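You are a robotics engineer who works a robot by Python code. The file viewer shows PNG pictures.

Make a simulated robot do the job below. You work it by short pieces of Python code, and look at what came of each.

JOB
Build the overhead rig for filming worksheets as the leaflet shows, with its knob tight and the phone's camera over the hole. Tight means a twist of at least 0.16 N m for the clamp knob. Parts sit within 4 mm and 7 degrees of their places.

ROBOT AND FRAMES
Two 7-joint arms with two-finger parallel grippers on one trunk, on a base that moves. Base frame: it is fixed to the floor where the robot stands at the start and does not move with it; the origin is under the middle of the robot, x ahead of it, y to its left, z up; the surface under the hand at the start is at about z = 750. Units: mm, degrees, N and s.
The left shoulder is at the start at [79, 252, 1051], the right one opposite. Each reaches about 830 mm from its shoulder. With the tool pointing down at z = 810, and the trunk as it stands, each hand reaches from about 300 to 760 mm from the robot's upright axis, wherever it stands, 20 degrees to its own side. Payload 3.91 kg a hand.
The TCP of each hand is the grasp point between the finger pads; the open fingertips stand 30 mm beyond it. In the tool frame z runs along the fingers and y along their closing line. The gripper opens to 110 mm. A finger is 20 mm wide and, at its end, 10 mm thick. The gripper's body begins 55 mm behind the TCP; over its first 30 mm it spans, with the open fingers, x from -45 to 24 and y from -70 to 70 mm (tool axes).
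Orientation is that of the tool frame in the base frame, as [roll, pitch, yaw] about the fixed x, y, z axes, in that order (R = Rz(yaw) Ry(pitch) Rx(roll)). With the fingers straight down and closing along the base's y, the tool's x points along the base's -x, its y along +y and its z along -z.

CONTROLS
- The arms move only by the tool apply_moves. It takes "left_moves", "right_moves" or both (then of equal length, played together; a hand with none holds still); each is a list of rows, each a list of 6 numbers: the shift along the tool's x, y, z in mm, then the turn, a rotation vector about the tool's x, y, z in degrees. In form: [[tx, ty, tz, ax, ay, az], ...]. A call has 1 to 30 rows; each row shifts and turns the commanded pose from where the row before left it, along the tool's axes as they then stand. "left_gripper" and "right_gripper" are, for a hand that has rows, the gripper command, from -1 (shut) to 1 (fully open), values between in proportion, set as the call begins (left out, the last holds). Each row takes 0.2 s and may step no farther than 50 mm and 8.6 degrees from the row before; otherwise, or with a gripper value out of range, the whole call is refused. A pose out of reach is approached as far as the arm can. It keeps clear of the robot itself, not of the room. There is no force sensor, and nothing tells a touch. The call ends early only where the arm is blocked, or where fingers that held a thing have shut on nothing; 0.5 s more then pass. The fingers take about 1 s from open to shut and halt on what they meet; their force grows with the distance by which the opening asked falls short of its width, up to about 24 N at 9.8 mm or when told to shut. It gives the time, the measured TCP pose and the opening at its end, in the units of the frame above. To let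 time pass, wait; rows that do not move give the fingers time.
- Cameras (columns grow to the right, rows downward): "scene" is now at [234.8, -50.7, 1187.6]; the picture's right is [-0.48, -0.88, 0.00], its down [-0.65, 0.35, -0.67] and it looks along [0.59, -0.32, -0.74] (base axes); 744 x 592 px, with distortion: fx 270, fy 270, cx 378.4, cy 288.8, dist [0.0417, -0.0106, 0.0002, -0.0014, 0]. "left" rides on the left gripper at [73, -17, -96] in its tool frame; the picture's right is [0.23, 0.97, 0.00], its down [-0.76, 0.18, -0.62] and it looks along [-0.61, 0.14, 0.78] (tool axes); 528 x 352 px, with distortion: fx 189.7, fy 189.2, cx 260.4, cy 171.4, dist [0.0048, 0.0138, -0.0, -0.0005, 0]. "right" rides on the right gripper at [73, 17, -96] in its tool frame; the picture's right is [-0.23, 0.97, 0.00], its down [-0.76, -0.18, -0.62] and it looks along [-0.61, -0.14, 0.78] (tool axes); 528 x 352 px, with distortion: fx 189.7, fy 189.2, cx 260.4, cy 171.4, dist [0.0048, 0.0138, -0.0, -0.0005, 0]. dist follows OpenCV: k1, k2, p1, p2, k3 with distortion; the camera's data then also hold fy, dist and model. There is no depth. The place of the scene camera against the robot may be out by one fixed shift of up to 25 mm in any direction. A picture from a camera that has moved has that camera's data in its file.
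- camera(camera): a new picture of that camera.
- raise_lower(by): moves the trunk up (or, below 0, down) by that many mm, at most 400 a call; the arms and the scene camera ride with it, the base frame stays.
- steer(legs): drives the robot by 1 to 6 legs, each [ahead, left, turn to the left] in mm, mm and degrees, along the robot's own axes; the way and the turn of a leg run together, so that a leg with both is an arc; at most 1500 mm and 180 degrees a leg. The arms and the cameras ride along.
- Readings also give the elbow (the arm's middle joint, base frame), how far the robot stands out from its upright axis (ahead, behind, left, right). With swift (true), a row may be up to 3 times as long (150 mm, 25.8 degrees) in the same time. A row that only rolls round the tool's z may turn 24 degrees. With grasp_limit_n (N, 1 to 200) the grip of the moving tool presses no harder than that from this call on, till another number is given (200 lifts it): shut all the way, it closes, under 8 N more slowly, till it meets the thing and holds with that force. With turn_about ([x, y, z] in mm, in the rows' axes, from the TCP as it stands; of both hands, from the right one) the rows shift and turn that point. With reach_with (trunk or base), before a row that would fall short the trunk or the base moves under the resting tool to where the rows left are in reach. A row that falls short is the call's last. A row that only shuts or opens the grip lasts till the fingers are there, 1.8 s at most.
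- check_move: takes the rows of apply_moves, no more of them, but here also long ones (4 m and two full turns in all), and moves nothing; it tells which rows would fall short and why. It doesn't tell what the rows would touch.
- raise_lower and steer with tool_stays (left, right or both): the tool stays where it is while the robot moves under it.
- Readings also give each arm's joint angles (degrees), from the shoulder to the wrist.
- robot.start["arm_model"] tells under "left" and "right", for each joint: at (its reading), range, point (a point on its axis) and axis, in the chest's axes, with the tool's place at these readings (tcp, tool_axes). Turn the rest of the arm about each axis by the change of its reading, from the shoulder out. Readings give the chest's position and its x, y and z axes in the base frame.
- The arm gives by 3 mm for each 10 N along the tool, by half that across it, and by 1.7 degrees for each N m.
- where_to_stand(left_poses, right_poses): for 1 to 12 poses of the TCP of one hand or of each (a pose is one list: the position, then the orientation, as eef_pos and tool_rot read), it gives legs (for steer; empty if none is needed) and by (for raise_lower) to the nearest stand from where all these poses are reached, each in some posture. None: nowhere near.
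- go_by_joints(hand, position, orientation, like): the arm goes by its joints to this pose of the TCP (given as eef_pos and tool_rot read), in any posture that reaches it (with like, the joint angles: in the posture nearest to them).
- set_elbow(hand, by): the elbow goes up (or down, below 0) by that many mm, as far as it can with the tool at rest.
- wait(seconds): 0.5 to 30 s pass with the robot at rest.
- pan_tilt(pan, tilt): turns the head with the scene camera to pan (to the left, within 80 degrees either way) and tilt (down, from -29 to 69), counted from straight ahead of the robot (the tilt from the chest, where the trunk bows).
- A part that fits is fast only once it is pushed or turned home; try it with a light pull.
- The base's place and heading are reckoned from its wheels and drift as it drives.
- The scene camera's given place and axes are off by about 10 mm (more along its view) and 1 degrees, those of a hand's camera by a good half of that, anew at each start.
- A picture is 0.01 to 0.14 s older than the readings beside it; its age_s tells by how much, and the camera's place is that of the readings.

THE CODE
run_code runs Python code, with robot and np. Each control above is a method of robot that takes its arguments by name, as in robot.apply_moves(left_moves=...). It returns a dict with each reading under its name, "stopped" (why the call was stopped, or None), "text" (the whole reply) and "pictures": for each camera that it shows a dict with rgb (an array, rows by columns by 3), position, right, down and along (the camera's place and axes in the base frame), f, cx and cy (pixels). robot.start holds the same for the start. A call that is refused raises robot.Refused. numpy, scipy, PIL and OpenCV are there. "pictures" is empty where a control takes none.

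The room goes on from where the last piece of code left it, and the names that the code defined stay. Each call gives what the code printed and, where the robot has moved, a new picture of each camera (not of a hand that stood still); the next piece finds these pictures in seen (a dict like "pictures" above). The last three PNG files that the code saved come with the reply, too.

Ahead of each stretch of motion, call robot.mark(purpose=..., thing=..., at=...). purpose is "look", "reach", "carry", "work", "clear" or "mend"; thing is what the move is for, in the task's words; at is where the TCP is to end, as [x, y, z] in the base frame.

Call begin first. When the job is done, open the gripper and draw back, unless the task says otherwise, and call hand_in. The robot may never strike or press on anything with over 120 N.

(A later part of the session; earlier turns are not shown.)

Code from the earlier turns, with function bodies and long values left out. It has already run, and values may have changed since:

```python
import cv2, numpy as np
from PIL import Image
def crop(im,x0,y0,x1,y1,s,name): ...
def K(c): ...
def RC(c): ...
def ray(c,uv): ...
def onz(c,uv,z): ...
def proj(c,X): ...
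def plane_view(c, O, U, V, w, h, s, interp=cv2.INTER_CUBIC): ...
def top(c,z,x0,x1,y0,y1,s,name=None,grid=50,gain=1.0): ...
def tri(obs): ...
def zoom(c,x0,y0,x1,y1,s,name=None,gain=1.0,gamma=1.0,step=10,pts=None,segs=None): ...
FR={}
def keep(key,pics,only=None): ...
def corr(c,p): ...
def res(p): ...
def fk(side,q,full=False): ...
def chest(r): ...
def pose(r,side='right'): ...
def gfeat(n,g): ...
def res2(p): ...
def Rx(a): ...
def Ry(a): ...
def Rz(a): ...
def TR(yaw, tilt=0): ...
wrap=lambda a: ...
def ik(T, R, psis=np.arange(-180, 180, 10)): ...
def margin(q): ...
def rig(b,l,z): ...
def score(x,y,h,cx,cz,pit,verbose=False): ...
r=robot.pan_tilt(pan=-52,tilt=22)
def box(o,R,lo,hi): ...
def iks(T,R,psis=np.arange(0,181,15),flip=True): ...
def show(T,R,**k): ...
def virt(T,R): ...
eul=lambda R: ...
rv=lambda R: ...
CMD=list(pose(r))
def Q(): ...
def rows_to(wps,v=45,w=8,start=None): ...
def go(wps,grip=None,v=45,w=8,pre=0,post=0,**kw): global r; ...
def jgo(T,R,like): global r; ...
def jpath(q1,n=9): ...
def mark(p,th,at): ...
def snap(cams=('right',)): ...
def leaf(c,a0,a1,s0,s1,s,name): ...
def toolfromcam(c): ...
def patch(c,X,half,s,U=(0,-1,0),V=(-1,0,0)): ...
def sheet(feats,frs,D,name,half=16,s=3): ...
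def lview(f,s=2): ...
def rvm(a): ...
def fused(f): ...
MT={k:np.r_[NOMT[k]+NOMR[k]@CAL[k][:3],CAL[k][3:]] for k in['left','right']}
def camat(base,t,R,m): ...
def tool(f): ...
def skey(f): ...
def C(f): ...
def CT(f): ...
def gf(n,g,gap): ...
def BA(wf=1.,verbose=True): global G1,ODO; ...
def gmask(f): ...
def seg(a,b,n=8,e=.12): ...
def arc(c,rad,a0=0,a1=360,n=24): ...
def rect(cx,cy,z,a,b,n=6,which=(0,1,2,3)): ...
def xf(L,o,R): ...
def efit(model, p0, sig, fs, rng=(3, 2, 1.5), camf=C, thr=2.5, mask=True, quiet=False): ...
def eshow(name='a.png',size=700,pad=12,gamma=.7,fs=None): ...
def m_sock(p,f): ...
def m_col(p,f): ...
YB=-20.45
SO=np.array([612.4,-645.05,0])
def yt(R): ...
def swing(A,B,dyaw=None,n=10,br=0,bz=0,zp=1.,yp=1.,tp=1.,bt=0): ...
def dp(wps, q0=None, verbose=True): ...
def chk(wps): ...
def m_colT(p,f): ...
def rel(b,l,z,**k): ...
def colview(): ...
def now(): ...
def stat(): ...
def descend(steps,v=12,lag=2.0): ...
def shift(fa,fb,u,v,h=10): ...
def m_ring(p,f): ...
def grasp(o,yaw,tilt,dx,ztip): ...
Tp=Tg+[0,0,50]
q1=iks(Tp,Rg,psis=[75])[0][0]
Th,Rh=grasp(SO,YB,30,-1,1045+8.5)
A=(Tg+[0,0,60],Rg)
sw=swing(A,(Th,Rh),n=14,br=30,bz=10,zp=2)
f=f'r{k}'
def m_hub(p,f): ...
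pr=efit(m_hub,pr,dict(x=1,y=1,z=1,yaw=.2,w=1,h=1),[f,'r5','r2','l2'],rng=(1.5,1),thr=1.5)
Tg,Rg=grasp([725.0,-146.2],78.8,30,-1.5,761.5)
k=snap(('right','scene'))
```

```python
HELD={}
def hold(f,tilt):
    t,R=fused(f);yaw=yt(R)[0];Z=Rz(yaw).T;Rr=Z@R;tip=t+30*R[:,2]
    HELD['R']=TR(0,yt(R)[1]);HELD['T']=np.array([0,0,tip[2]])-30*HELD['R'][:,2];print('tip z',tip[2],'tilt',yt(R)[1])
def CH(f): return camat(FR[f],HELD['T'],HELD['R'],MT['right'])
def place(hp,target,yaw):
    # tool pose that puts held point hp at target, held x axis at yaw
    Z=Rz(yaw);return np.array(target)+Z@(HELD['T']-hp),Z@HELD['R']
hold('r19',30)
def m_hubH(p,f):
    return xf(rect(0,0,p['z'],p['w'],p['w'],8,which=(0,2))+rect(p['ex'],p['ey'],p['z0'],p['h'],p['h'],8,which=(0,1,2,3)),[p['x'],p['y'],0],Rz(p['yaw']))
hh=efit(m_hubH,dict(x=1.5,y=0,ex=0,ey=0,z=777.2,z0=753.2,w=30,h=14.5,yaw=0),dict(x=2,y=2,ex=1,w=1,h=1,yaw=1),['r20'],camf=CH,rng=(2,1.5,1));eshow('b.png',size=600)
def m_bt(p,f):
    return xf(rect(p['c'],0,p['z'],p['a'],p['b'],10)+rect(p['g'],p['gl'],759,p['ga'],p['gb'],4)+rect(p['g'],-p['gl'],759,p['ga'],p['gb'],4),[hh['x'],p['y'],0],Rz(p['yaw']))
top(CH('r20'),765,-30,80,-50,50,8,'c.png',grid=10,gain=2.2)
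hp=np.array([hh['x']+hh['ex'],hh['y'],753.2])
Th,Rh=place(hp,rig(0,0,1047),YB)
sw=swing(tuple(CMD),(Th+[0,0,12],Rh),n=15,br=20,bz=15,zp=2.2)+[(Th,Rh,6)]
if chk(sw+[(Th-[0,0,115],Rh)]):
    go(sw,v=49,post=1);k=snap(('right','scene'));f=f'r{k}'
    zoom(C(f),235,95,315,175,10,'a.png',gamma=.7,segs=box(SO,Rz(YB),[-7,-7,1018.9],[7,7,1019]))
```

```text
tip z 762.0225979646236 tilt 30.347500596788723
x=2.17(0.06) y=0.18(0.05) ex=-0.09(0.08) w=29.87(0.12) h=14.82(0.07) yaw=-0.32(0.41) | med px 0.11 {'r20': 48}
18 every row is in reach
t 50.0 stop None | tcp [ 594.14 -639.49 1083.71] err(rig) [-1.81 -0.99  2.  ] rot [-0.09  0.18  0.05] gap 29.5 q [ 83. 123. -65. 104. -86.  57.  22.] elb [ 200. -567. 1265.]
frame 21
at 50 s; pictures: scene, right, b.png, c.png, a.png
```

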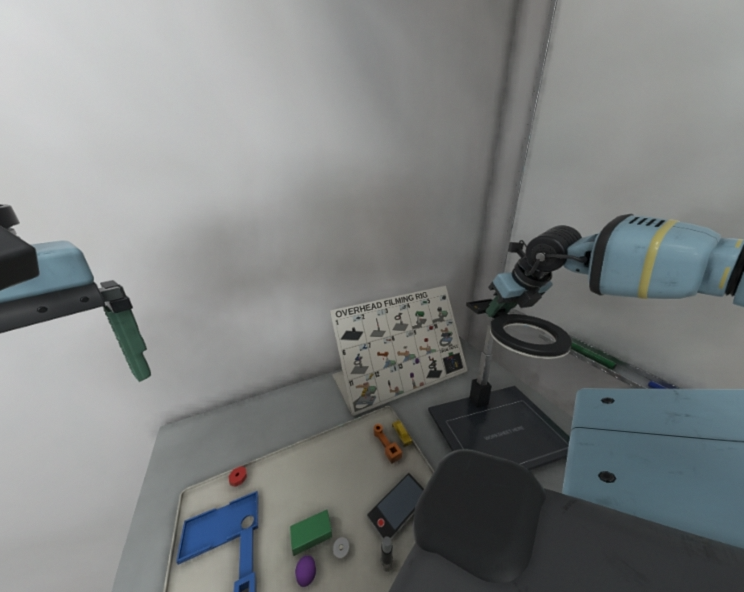

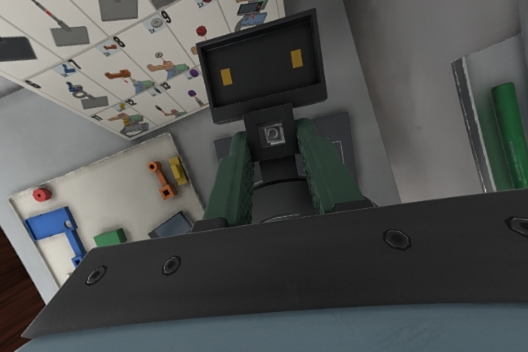

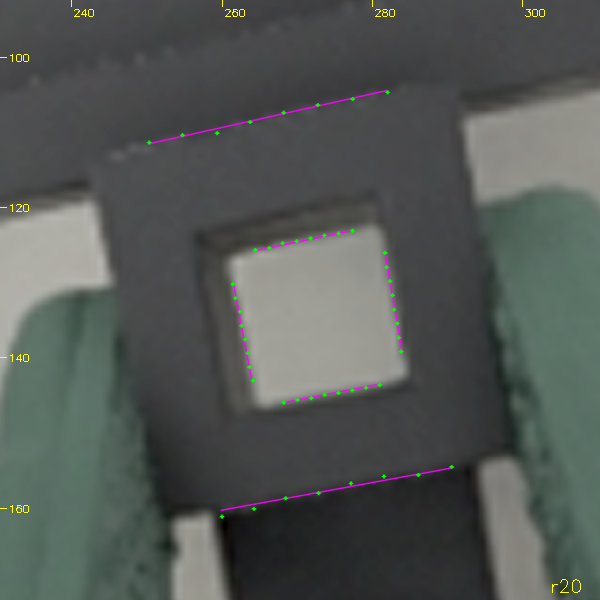

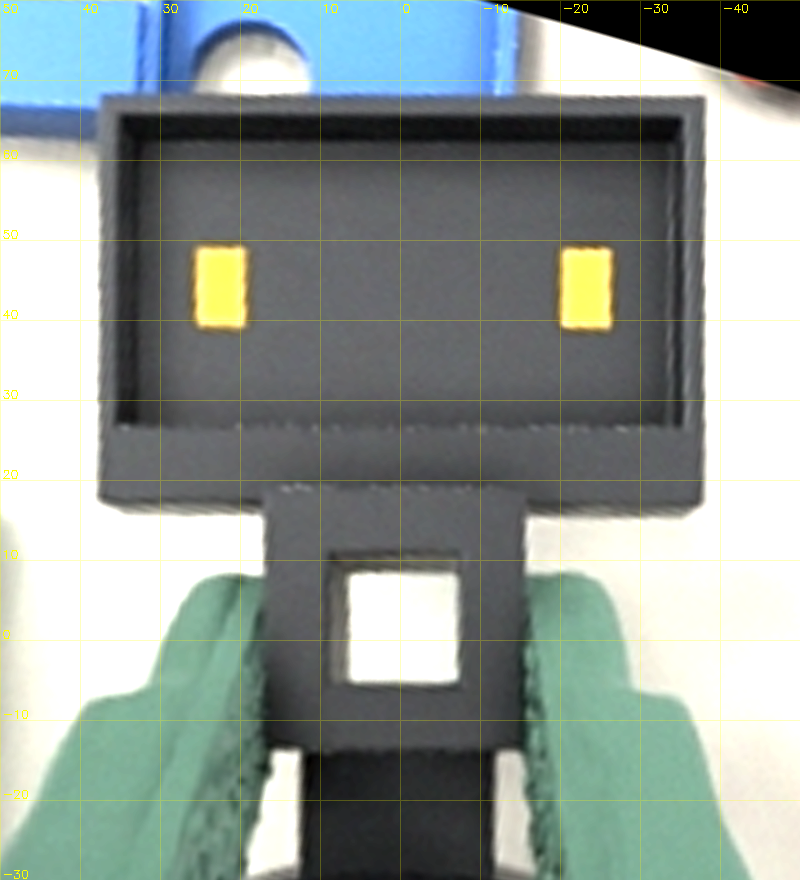

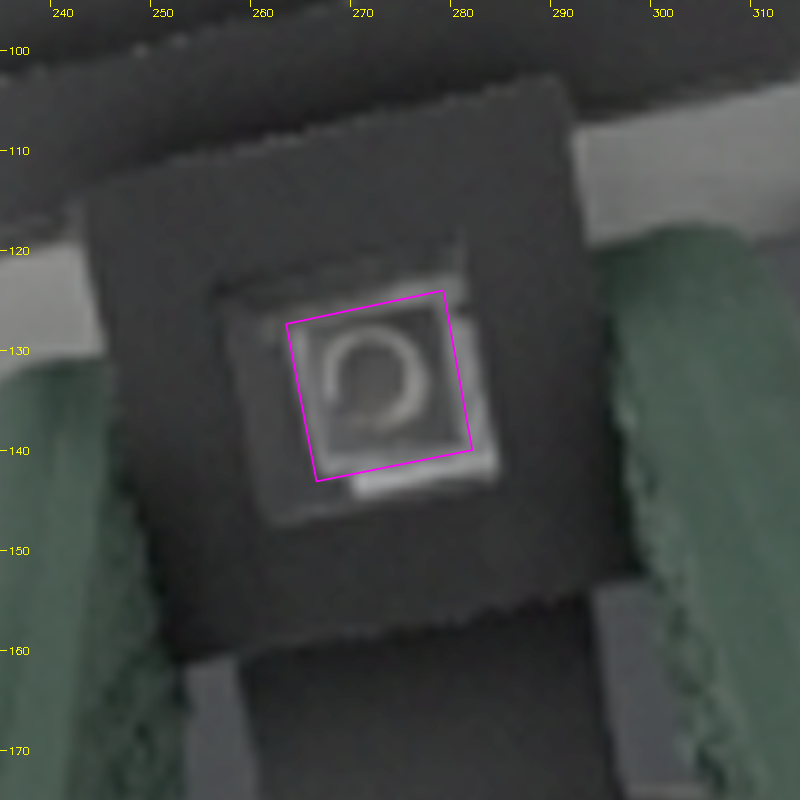

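```python
def align(zb=753.2,h=14.8,name='a.png',gain=2):
    k=snap();f=f'r{k}';t,R=fused(f);Z=R@HELD['R'].T;w=t+Z@(hp-HELD['T']);print('held point in rig',Rz(YB).T@(w-SO),'rot',Rz(YB).T@rv(R@CMD[1].T))
    out=[]
    for zz in(w[2],1019,1036.5):
        z=hp[2]+zz-w[2];s=16;im=plane_view(CH(f),[hp[0]+15,hp[1]+15,z],[0,-1,0],[-1,0,0],30,30,s);im=(np.clip(im/255*gain,0,1)**.8*255).astype(np.uint8);c=15*s
        a=int(round((h if zz==w[2] else 14)/2*s))
        if zz==1036.5: cv2.circle(im,(c,c),4*s,(255,0,255),1,cv2.LINE_AA)
        else: cv2.rectangle(im,(c-a,c-a),(c+a,c+a),(255,0,255),1)
        im[c,c-5:c+6]=im[c-5:c+6,c]=(255,0,255);out.append(im)
    Image.fromarray(np.hstack(out)).save(name);return f,w
mark('work','ring light',Th-[0,0,113])
rel(0.3,0.2,-24.5,v=7,post=1);f,w=align()
```

```text
t 51.1 stop None | tcp [ 597.58 -639.42 1057.4 ] err(rig) [1.09 0.08 0.19] rot [-0.07  0.2  -0.02] gap 29.5 q [ 83. 122. -69. 104. -88.  53.  24.] elb [ 205. -569. 1261.]
frame 22
held point in rig [   1.27    0.23 1022.62] rot [-0.07  0.2  -0.02]
at 51 s; pictures: scene, right, a.png
```

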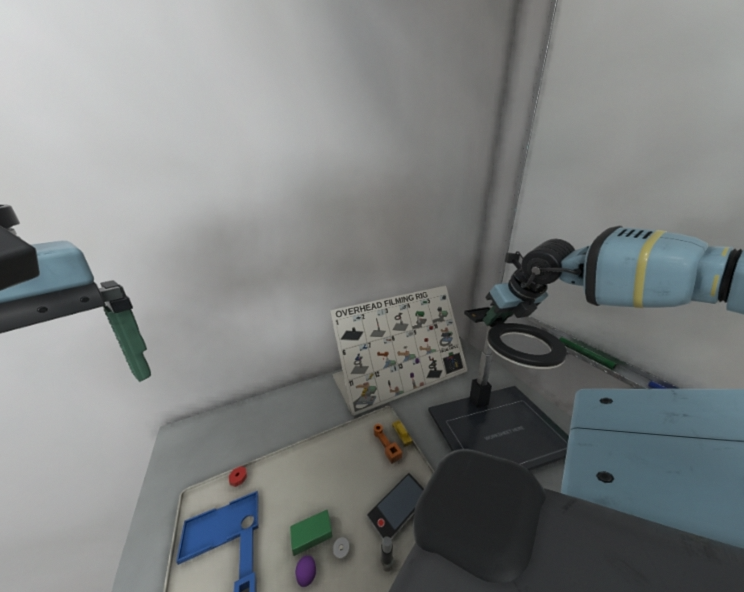

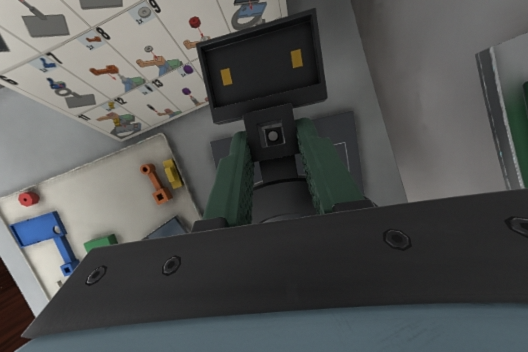

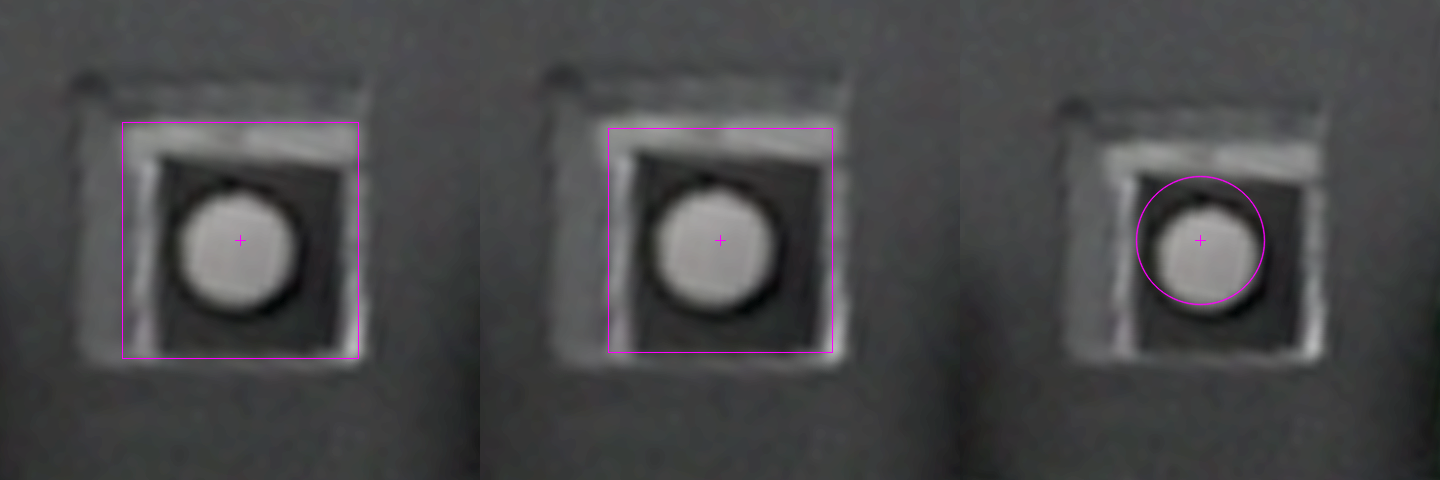

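```python
def hpw(): return CMD[0]+CMD[1]@HELD['R'].T@(hp-HELD['T'])
def adj(b,l,z,dyaw=0,base=None):
    T,R=base or CMD;w=T+R@HELD['R'].T@(hp-HELD['T']);Z=Rz(dyaw);return (w+Z@(T-w)+Rz(YB)@[b,l,z],Z@R)
go([adj(-1.1,-.5,-1.8,-1.0)],post=1);f,w=align()
```

```text
t 51.6 stop None | tcp [ 596.58 -639.58 1055.84] err(rig) [ 1.31 -0.22  0.43] rot [-0.1   0.06 -0.02] gap 29.5 q [ 82. 123. -69. 105. -88.  53.  25.] elb [ 206. -569. 1260.]
frame 23
held point in rig [   0.48   -0.59 1021.11] rot [-0.1   0.06 -0.02]
at 52 s; pictures: scene, a.png
```

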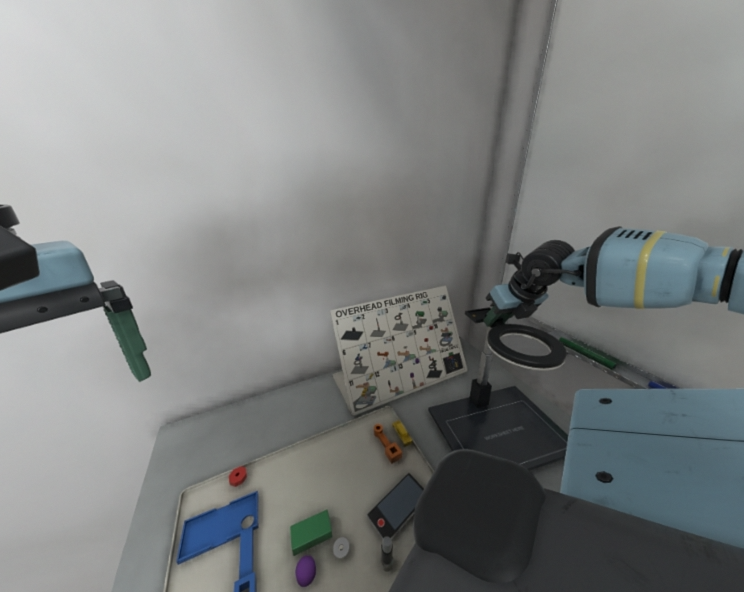

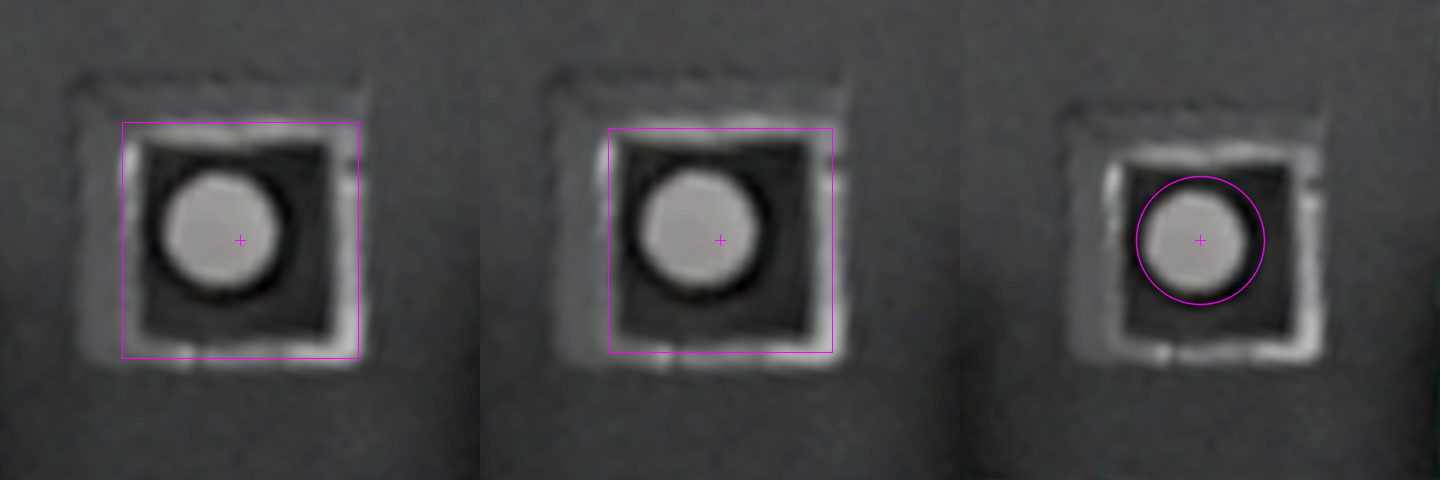

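```python
a=adj(0,.25,-1);go([a,adj(0,0,-10,base=a)],v=3.5);f,w=align()
```

```text
t 52.9 stop None | tcp [ 596.25 -639.26 1045.18] err(rig) [ 0.89 -0.29  0.77] rot [-0.12  0.03  0.11] gap 29.5 q [ 82. 122. -71. 105. -89.  51.  26.] elb [ 205. -570. 1263.]
frame 24
held point in rig [   0.07   -0.37 1010.46] rot [-0.12  0.03  0.11]
at 53 s; pictures: scene, right, a.png
```

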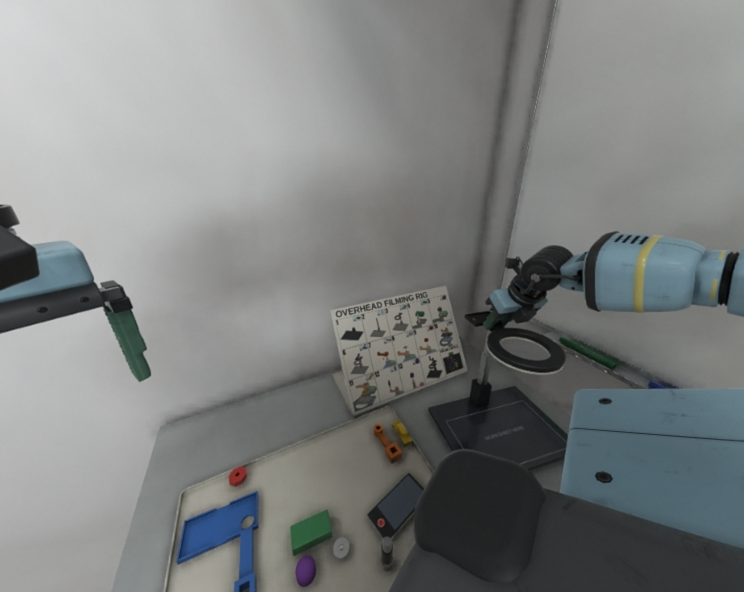

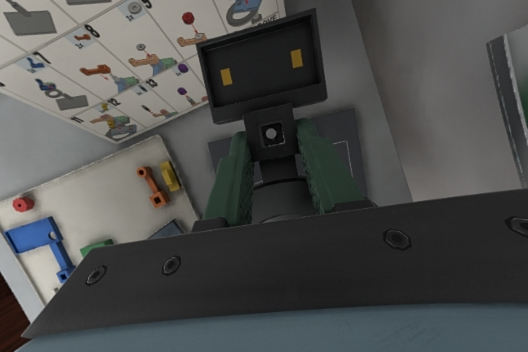

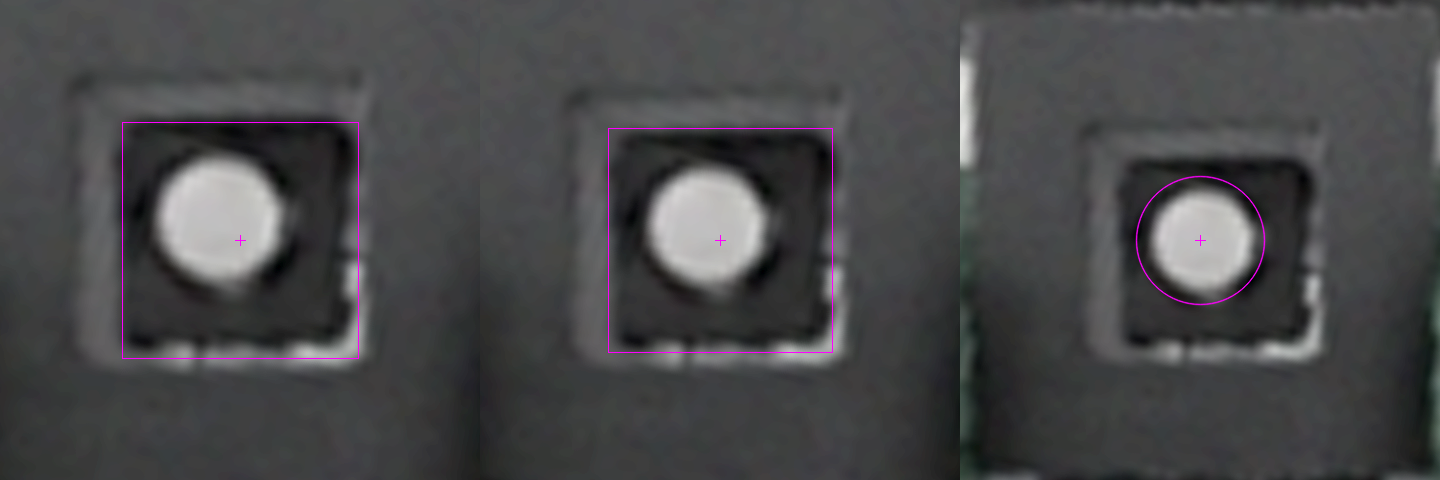

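```python
print(hpw())
descend([36,36,7],v=9,lag=2.2);k=snap(('right','scene'));t,R=now();print(Rz(YB).T@(t+R@HELD['R'].T@(hp-HELD['T'])-SO))
print(shift('r20',f'r{k}',225,76),shift('r20',f'r{k}',296,58))
```

```text
[ 611.63 -644.82 1009.7 ]
t 54.0 stop None | tcp [ 595.41 -639.   1008.86] err(rig) [ 0.01 -0.33  0.44] rot [-0.07 -0.1   0.1 ] gap 29.5 q [ 83. 121. -77. 106. -93.  46.  28.] elb [ 212. -571. 1254.]
t 55.1 stop None | tcp [ 596.5  -639.78  973.76] err(rig) [ 1.31 -0.68  1.35] rot [0.   0.04 0.13] gap 29.5 q [ 82. 119. -81. 105. -96.  41.  31.] elb [ 219. -575. 1249.]
t 55.7 stop None | tcp [ 596.22 -639.5   967.75] err(rig) [ 0.94 -0.52  2.34] rot [ 0.03 -0.11  0.09] gap 29.5 q [ 81. 119. -82. 105. -97.  39.  31.] elb [ 223. -574. 1246.]
contact
frame 25
[  0.21  -0.53 933.07]
(0.0, 0.0, 0.998) (0.0, -0.125, 0.997)
at 56 s; pictures: scene, right
```

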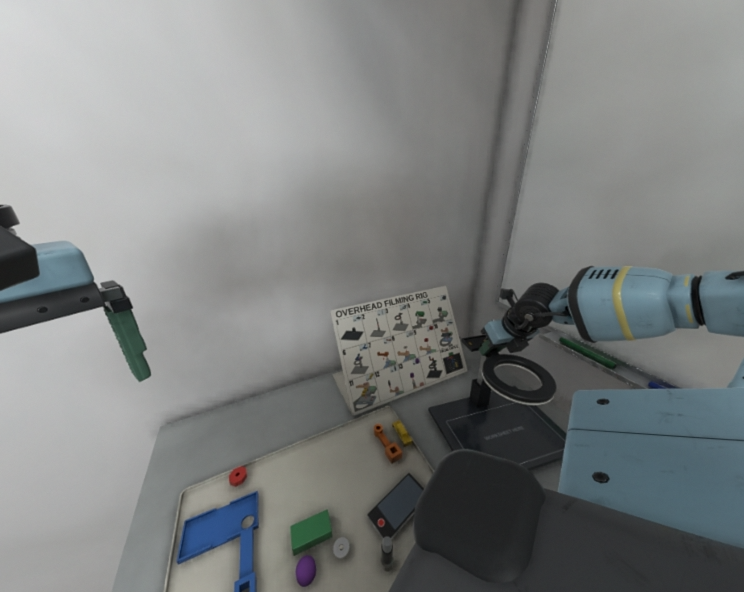

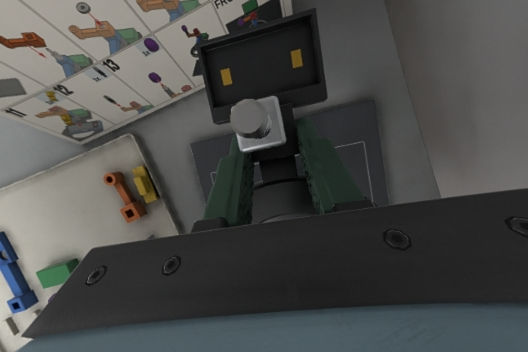

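```python
rel(0,0,-2.5,v=2.5);t,R=now();print(Rz(YB).T@(t+R@HELD['R'].T@(hp-HELD['T'])-SO))
up=adj(0,0,125);mark('clear','ring light',up[0])
rel(0,0,4,v=4);go([],grip=46,pre=1);k=snap();go([adj(0,0,20)+(20,),up],v=35);k=snap(('right','scene'))
def m_box(p,f):
    return xf(rect(0,0,p['z'],p['a'],p['b'],12),[p['x'],p['y'],0],Rz(p['yaw']))
print(tri([(C('r6'),(106,112)),(C('r17'),(179,125))]),onz(C('r17'),[(179,125),(145,130),(157,200)],776))
top(C('r17'),776,540,700,-200,-60,5,'a.png',grid=10,gain=1.3);
```

```text
t 56.2 stop None | tcp [ 595.81 -639.48  967.27] err(rig) [ 0.55 -0.64  4.36] rot [ 0.05 -0.32  0.11] gap 29.5 q [ 81. 119. -82. 105. -97.  39.  31.] elb [ 223. -574. 1246.]
[ -0.05  -0.63 932.66]
t 56.7 stop None | tcp [ 595.82 -639.95  967.45] err(rig) [ 0.72 -1.08  0.54] rot [ 0.03 -0.07  0.11] gap 29.5 q [ 81. 119. -82. 105. -96.  39.  31.] elb [ 223. -575. 1246.]
t 57.3 stop None | tcp [ 594.21 -642.01  967.39] err(rig) [-0.06 -3.57  0.47] rot [ 0.02 -0.08  0.07] gap 45.6 q [ 81. 119. -82. 105. -96.  39.  31.] elb [ 220. -572. 1247.]
frame 26
t 58.6 stop None | tcp [ 596.53 -640.68 1088.8 ] err(rig) [ 1.65 -1.52  0.89] rot [0.02 0.03 0.12] gap 45.6 q [ 83. 123. -64. 103. -86.  58.  23.] elb [ 202. -569. 1266.]
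frame 27
(array([ 647.43, -102.03,  773.57]), [array([-0.3, -0.3]), array([-0.2, -0.3])]) [[ 648.67 -103.07  776.  ]
 [ 616.12  -94.1   776.  ]
 [ 595.1  -158.33  776.  ]]
at 59 s; pictures: scene, right, a.png
```

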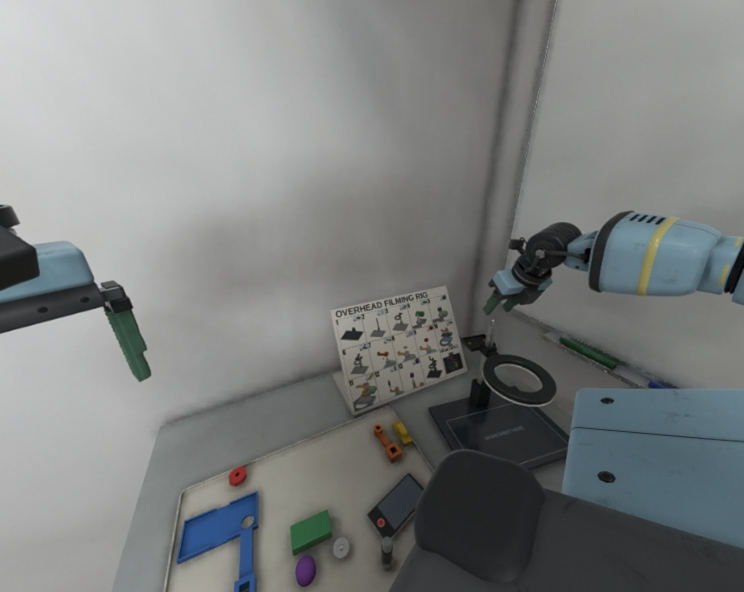

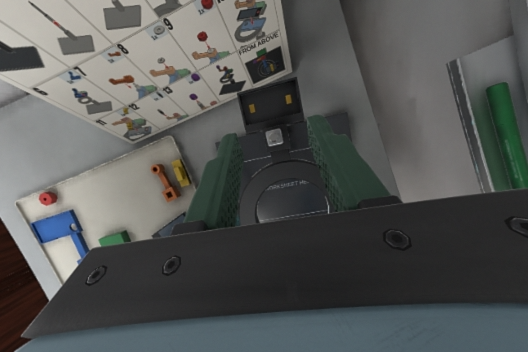

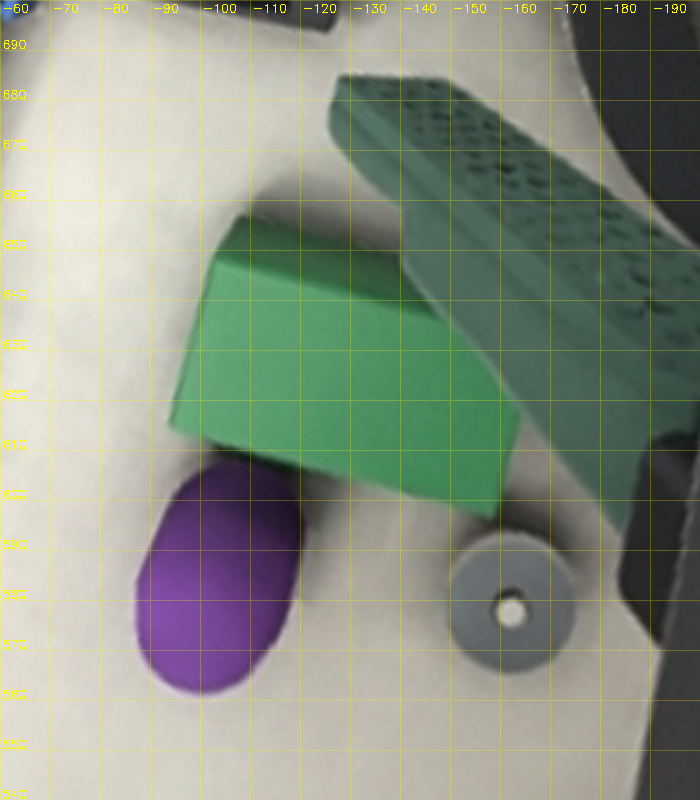

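```python
pb=efit(m_box,dict(x=622,y=-130.5,z=774,yaw=-15.5,a=35,b=68),dict(x=2,y=2,z=2,yaw=2,a=2,b=2),['r20','r6','r8','r2'],rng=(2,1.5,1));eshow('a.png',size=500)
def m_bay(p,f):
    E=rect(p['c'],0,p['zt'],p['a'],p['b'],10)+rect(p['g'],p['gl'],p['zg'],p['ga'],p['gb'],4)+rect(p['g'],-p['gl'],p['zg'],p['ga'],p['gb'],4)+rect(p['oc'],0,p['zt'],p['oa'],p['ob'],10,which=(0,1,3))
    return xf(E,[p['x'],p['y'],p['z']],Rz(p['yaw'])@Ry(p['pit'])@Rx(p['rol']))
by=dict(x=hh['x'],y=hh['y'],z=753.2,yaw=0,pit=0,rol=0,c=44,zt=12,a=39,b=70.5,g=44,gl=23.7,zg=6,ga=10.5,gb=7,oc=41,oa=50,ob=75.5)
by=efit(m_bay,by,dict(y=1,yaw=1,c=2,a=2,b=2,g=2,gl=1,ga=1,gb=1,oc=1,ob=1),['r20'],camf=CH,rng=(1.5,1.5,1),thr=1.5)
b2=efit(m_bay,{**by,'x':725,'y':-146,'yaw':78.8},dict(x=1,y=1,yaw=1,zt=3,zg=2),['r5','r6','r17','r18'],rng=(1.5,1.5,1),thr=1.5);eshow('b.png',size=500)
for f in['r25','r26','r27']: b3=efit(m_bay,{**by,'x':SO[0],'y':SO[1],'z':933,'yaw':YB-1},dict(x=3,y=3,z=.5,yaw=1),[f],rng=(2,1.5,1),thr=1.5);print(Rz(YB).T@([b3['x'],b3['y'],0]-SO))
def rview(f,z,b0,b1,l0,l1,s,gain=2):
    c=C(f);d=dict(c);Z=Rz(YB).T;d['position']=Z@(c['position']-SO);d['right'],d['down'],d['along']=(Z@RC(c)).T
    return top(d,z,b0,b1,l0,l1,s,None,grid=10,gain=gain)
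Image.fromarray(np.hstack([rview(f,1018.5,-15,15,-15,15,16) for f in['r21','r26','r27']])).save('c.png')
```

```text
x=621.24(0.05) y=-130.38(0.05) z=774.59(0.06) yaw=-15.19(0.16) a=35.36(0.09) b=68.76(0.11) | med px 0.14 {'r20': 48, 'r6': 30, 'r8': 13, 'r2': 47}
y=0.08(0.06) yaw=-0.20(0.07) c=44.06(0.05) a=38.75(0.10) b=70.83(0.15) g=44.09(0.04) gl=23.87(0.05) ga=10.14(0.08) gb=6.24(0.10) oc=40.96(0.05) ob=75.91(0.10) | med px 0.12 {'r20': 101}
x=724.98(0.07) y=-145.62(0.05) yaw=78.77(0.09) zt=11.78(0.09) zg=5.72(0.07) | med px 0.24 {'r5': 72, 'r6': 83, 'r17': 100, 'r18': 102}
x=612.40(0.06) y=-645.75(0.06) z=933.20(0.10) yaw=-21.56(0.08) | med px 0.11 {'r25': 99}
[ 0.25 -0.65  0.  ]
x=611.82(0.07) y=-646.25(0.09) z=934.49(0.11) yaw=-20.23(0.10) | med px 0.13 {'r26': 100}
[-0.12 -1.32  0.  ]
x=612.72(0.12) y=-645.75(0.13) z=935.35(0.42) yaw=-20.17(0.16) | med px 0.11 {'r27': 89}
[ 0.55 -0.54  0.  ]
at 59 s; pictures: a.png, b.png, c.png
```

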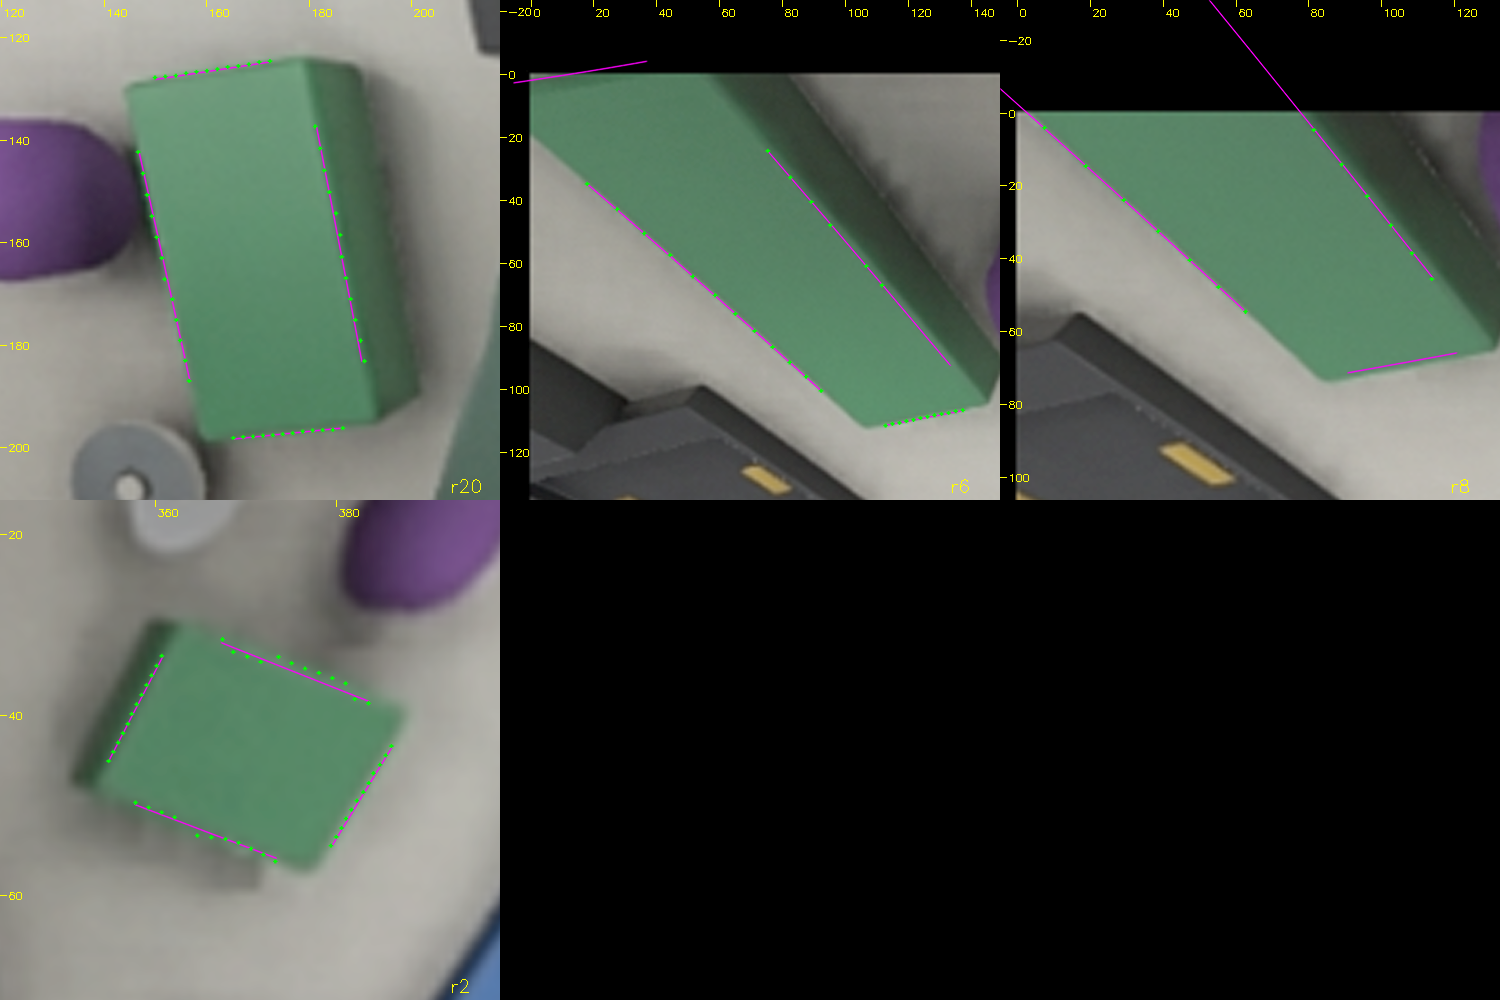

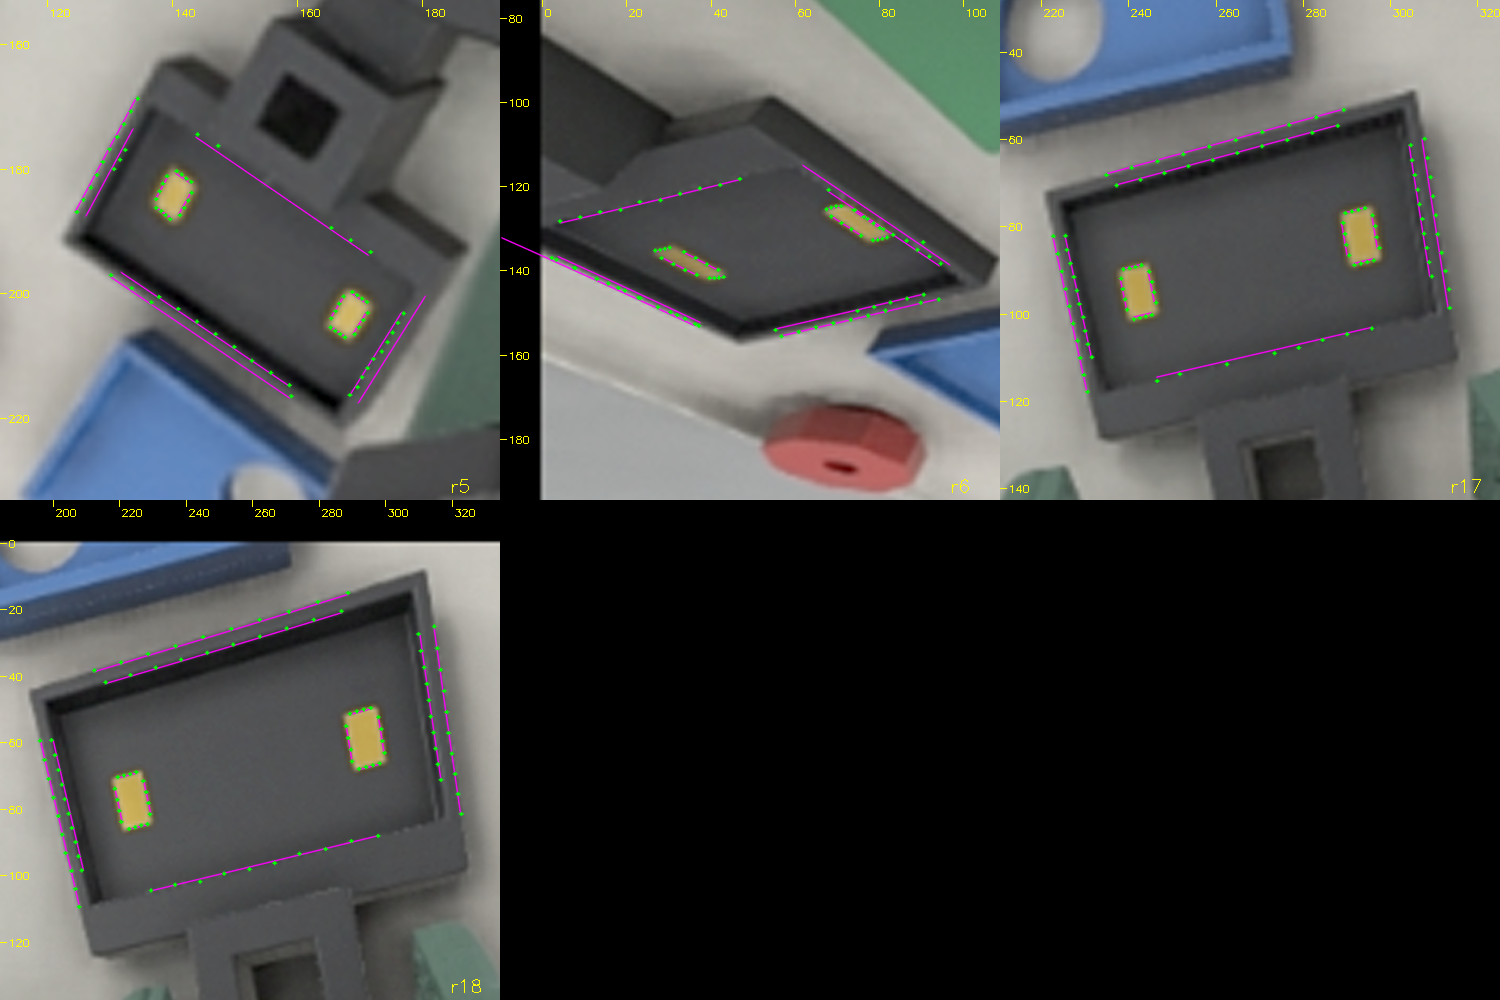

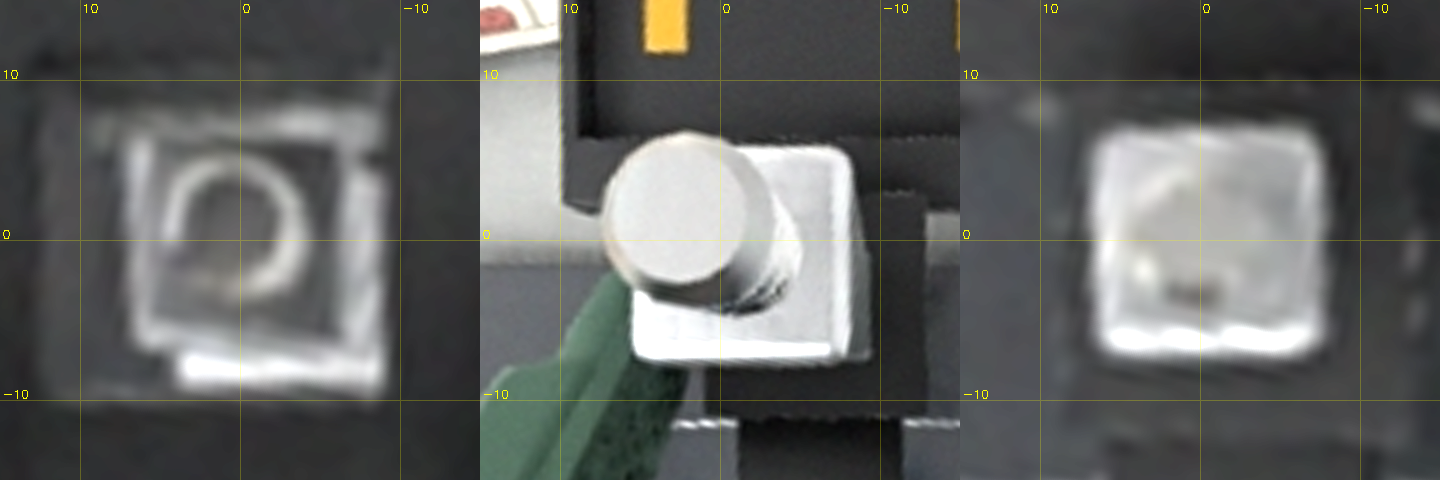

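```python
SO=rig(0.3,-0.6,0);YB=-20.3
RIG=[arc(rig(-104.6,0,952),75,n=30),seg(rig(0,0,830),rig(0,0,1037),15,0),np.array([rig(b,l,960) for b in(20,66) for l in(-38,38)])]
def clear(q):
    cp,cR=chest(r);T,R,p,a=fk('right',q,True);p=cp+p@cR.T;X=np.vstack(RIG);o=[]
    for a,b,rad in[(p[1],p[3],75),(p[3],p[4],72),(p[4],p[5],65)]:
        s=np.clip((X-a)@(b-a)/((b-a)@(b-a)),0,1);o.append(np.linalg.norm(X-a-s[:,None]*(b-a),axis=1).min()-rad)
    return min(o)
def plan(wps,q0=None):
    h=dp(wps,q0,False)
    if h: print('margin',[round(x[2]) for x in h],'\npsi',[int(x[1]) for x in h],'maxstep',round(max(x[3] for x in h)),'\nclear',[round(clear(x[0])) for x in h],'\nend q',h[-1][0].round())
    return chk(wps) if q0 is None else h
Tg,Rg=grasp([pb['x'],pb['y']],pb['yaw'],-10,-1,763);Tp=Tg+[0,0,45]
sw=swing(tuple(CMD),(Tp,Rg),n=15,br=25,zp=2)
ok=plan(sw+[(Tg,Rg)]);qg=dp(sw+[(Tg,Rg)],None,False)[-1][0]
Th,Rh=grasp(rig(44,0,0),YB,-10,-1,985);plan(swing((Tp,Rg),(Th,Rh),n=15,zp=2.5)+[(Th-[0,0,40],Rh)],qg)
if ok:
    mark('reach','battery',Tg);go(sw,grip=86,v=49);k=snap();f=f'r{k}'
    pb2=efit(m_box,pb,dict(x=2,y=2,yaw=2,a=1,b=1),[f],rng=(2,1.5,1));eshow('a.png',size=700,pad=25)
```

```text
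margin [28, 32, 37, 38, 31, 24, 21, 18, 16, 18, 21, 25, 25, 26, 27, 31] 
psi [80, 80, 80, 75, 70, 65, 65, 65, 65, 70, 75, 80, 80, 80, 80, 80] maxstep 12 
clear [174, 173, 177, 180, 174, 156, 138, 120, 102, 103, 104, 107, 93, 84, 82, 76] 
end q [  78.   46.  -76.   99. -106.   84.   81.]
16 every row is in reach
margin [26, 24, 23, 22, 21, 21, 20, 19, 19, 18, 18, 18, 17, 15, 15, 20] 
psi [80, 80, 80, 80, 80, 80, 80, 80, 80, 80, 80, 80, 80, 75, 75, 80] maxstep 10 
clear [86, 94, 103, 114, 126, 138, 148, 143, 140, 137, 132, 122, 113, 102, 99, 67] 
end q [ 134.   82. -121.   49.  -81.   95.    2.]
t 62.7 stop None | tcp [ 625.95 -133.77  837.51] err(rig) [ 1.4  -1.92 -0.03] rot [ 0.05 -0.19 -0.03] gap 85.5 q [  67.   43.  -54.  104. -111.  100.   79.] elb [ 495. -400.  998.]
frame 28
x=620.60(0.06) y=-130.12(0.05) yaw=-14.71(0.21) a=35.34(0.12) b=68.90(0.11) | med px 0.12 {'r28': 48}
at 63 s; pictures: scene, right, a.png
```

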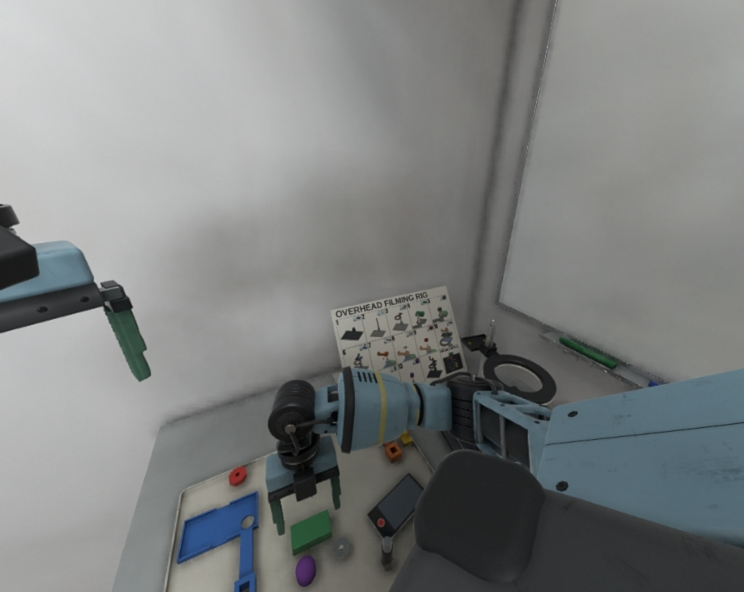

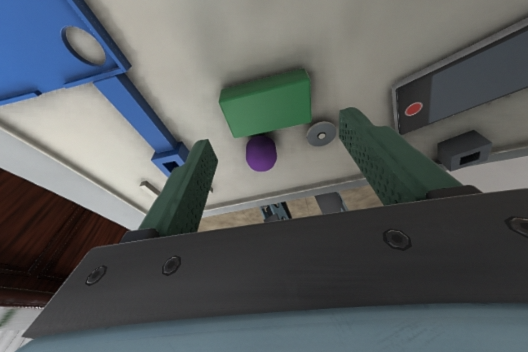

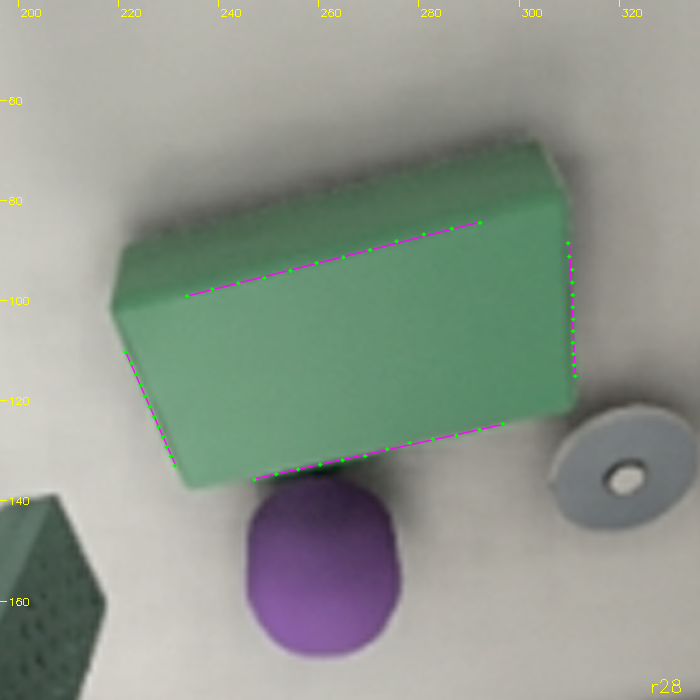

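```python
Tg,Rg=grasp([620.9,-130.25],-15.0,-10,-1,763.3)
go([(Tg+[0,0,15],Rg,35),(Tg,Rg,8)]);go([],grip=0,pre=1);kg=snap();hold(f'r{kg}',-10)
def m_batH(p,f):
    a,b=p['a']/2,p['b']/2
    return xf(rect(0,0,p['z'],p['a'],p['b'],12)+[seg((a,-b,753.2),(a,b,753.2),12),seg((a,b,753.2),(a,b,774.6),5,.2),seg((a,-b,753.2),(a,-b,774.6),5,.2)],[p['x'],p['y'],0],Rz(p['yaw']))
hb=efit(m_batH,dict(x=1,y=0,z=774.6,yaw=0,a=35.4,b=69),dict(x=2,y=1,yaw=1,a=1,b=1),[f'r{kg}'],camf=CH,rng=(3,2,1.5,1));eshow('b.png',size=600)
hp=np.array([hb['x'],hb['y'],753.2]);Th,Rh=place(hp,rig(44,0,952),-20.2)
A=(Tg+[0,0,50],Rg);B=(Th+Rz(YB)@[12,25,45],Rh)
sw=[(Tg+[0,0,12],Rg),A]+swing(A,B,n=14,zp=2.5,bz=45,br=15)+[(Th+Rz(YB)@[4,5,22],Rh,18),(Th+[0,0,10],Rh),(Th,Rh,5)]
for T,R,*_ in sw[-10:]: print(Rz(YB).T@(T+R@HELD['R'].T@(hp-HELD['T'])-SO),Rz(YB).T@(T+R@[-45,0,-55]-SO))
if r['right_finger_gap']>60 and chk(sw+[(Th-[0,0,20],Rh)]):
    mark('carry','battery',Th-[0,0,12]);go(sw,v=49,post=1);k=snap(('right','scene'));f=f'r{k}'
    hb2=efit(m_batH,hb,dict(x=2,y=1,yaw=1),[f],camf=CH,rng=(1.5,1))
    zoom(C(f),180,40,360,190,7,'a.png',gamma=.5,segs=box(rig(44,0,0),Rz(-20.2),[-19.4,-35.4,946.2],[19.4,35.4,946.3]))
```

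```text
t 63.7 stop None | tcp [ 625.46 -133.74  792.23] err(rig) [ 1.3  -2.08 -0.62] rot [ 0.14 -0.2  -0.25] gap 85.5 q [  64.   42.  -56.   99. -115.   95.   76.] elb [ 485. -397.  980.]
t 64.7 stop None | tcp [ 625.32 -133.61  792.23] err(rig) [ 1.12 -2.   -0.62] rot [ 0.16 -0.13 -0.25] gap 69.4 q [  64.   42.  -56.   99. -115.   95.   76.] elb [ 485. -397.  980.]
frame 29
tip z 762.6715882064752 tilt -9.85632280298808
x=-0.06(0.06) y=-0.20(0.07) yaw=0.46(0.23) a=35.36(0.11) b=69.68(0.15) | med px 0.11 {'r29': 44}
[  29.36  273.89 1017.65] [  -0.24  272.88 1118.6 ]
[  42.63  235.5  1022.82] [  13.01  234.69 1123.77]
[  52.41  195.45 1023.76] [  22.77  194.83 1124.7 ]
[  58.63  154.07 1020.95] [  28.96  153.64 1121.89]
[  61.27  111.68 1015.04] [  31.58  111.44 1115.97]
[  60.37   68.57 1006.75] [  30.66   68.53 1107.68]
[ 56.  25. 997.] [  26.27   25.15 1097.92]
[ 48.   5. 974.] [  18.27    5.15 1074.92]
[ 44.   0. 962.] [  14.27    0.15 1062.92]
[ 44.   0. 952.] [  14.27    0.15 1052.92]
22 every row is in reach
t 69.8 stop None | tcp [ 657.81 -663.63  992.44] err(rig) [-0.46 -1.29  1.42] rot [-0.09  0.07 -0.01] gap 69.4 q [ 98.  82. -69.  48. -96. 103.   1.] elb [ 409. -546. 1165.]
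frame 30
x=-0.00(0.05) y=-0.31(0.07) yaw=0.78(0.23) | med px 0.10 {'r30': 40}
at 70 s; pictures: scene, right, b.png, a.png
```

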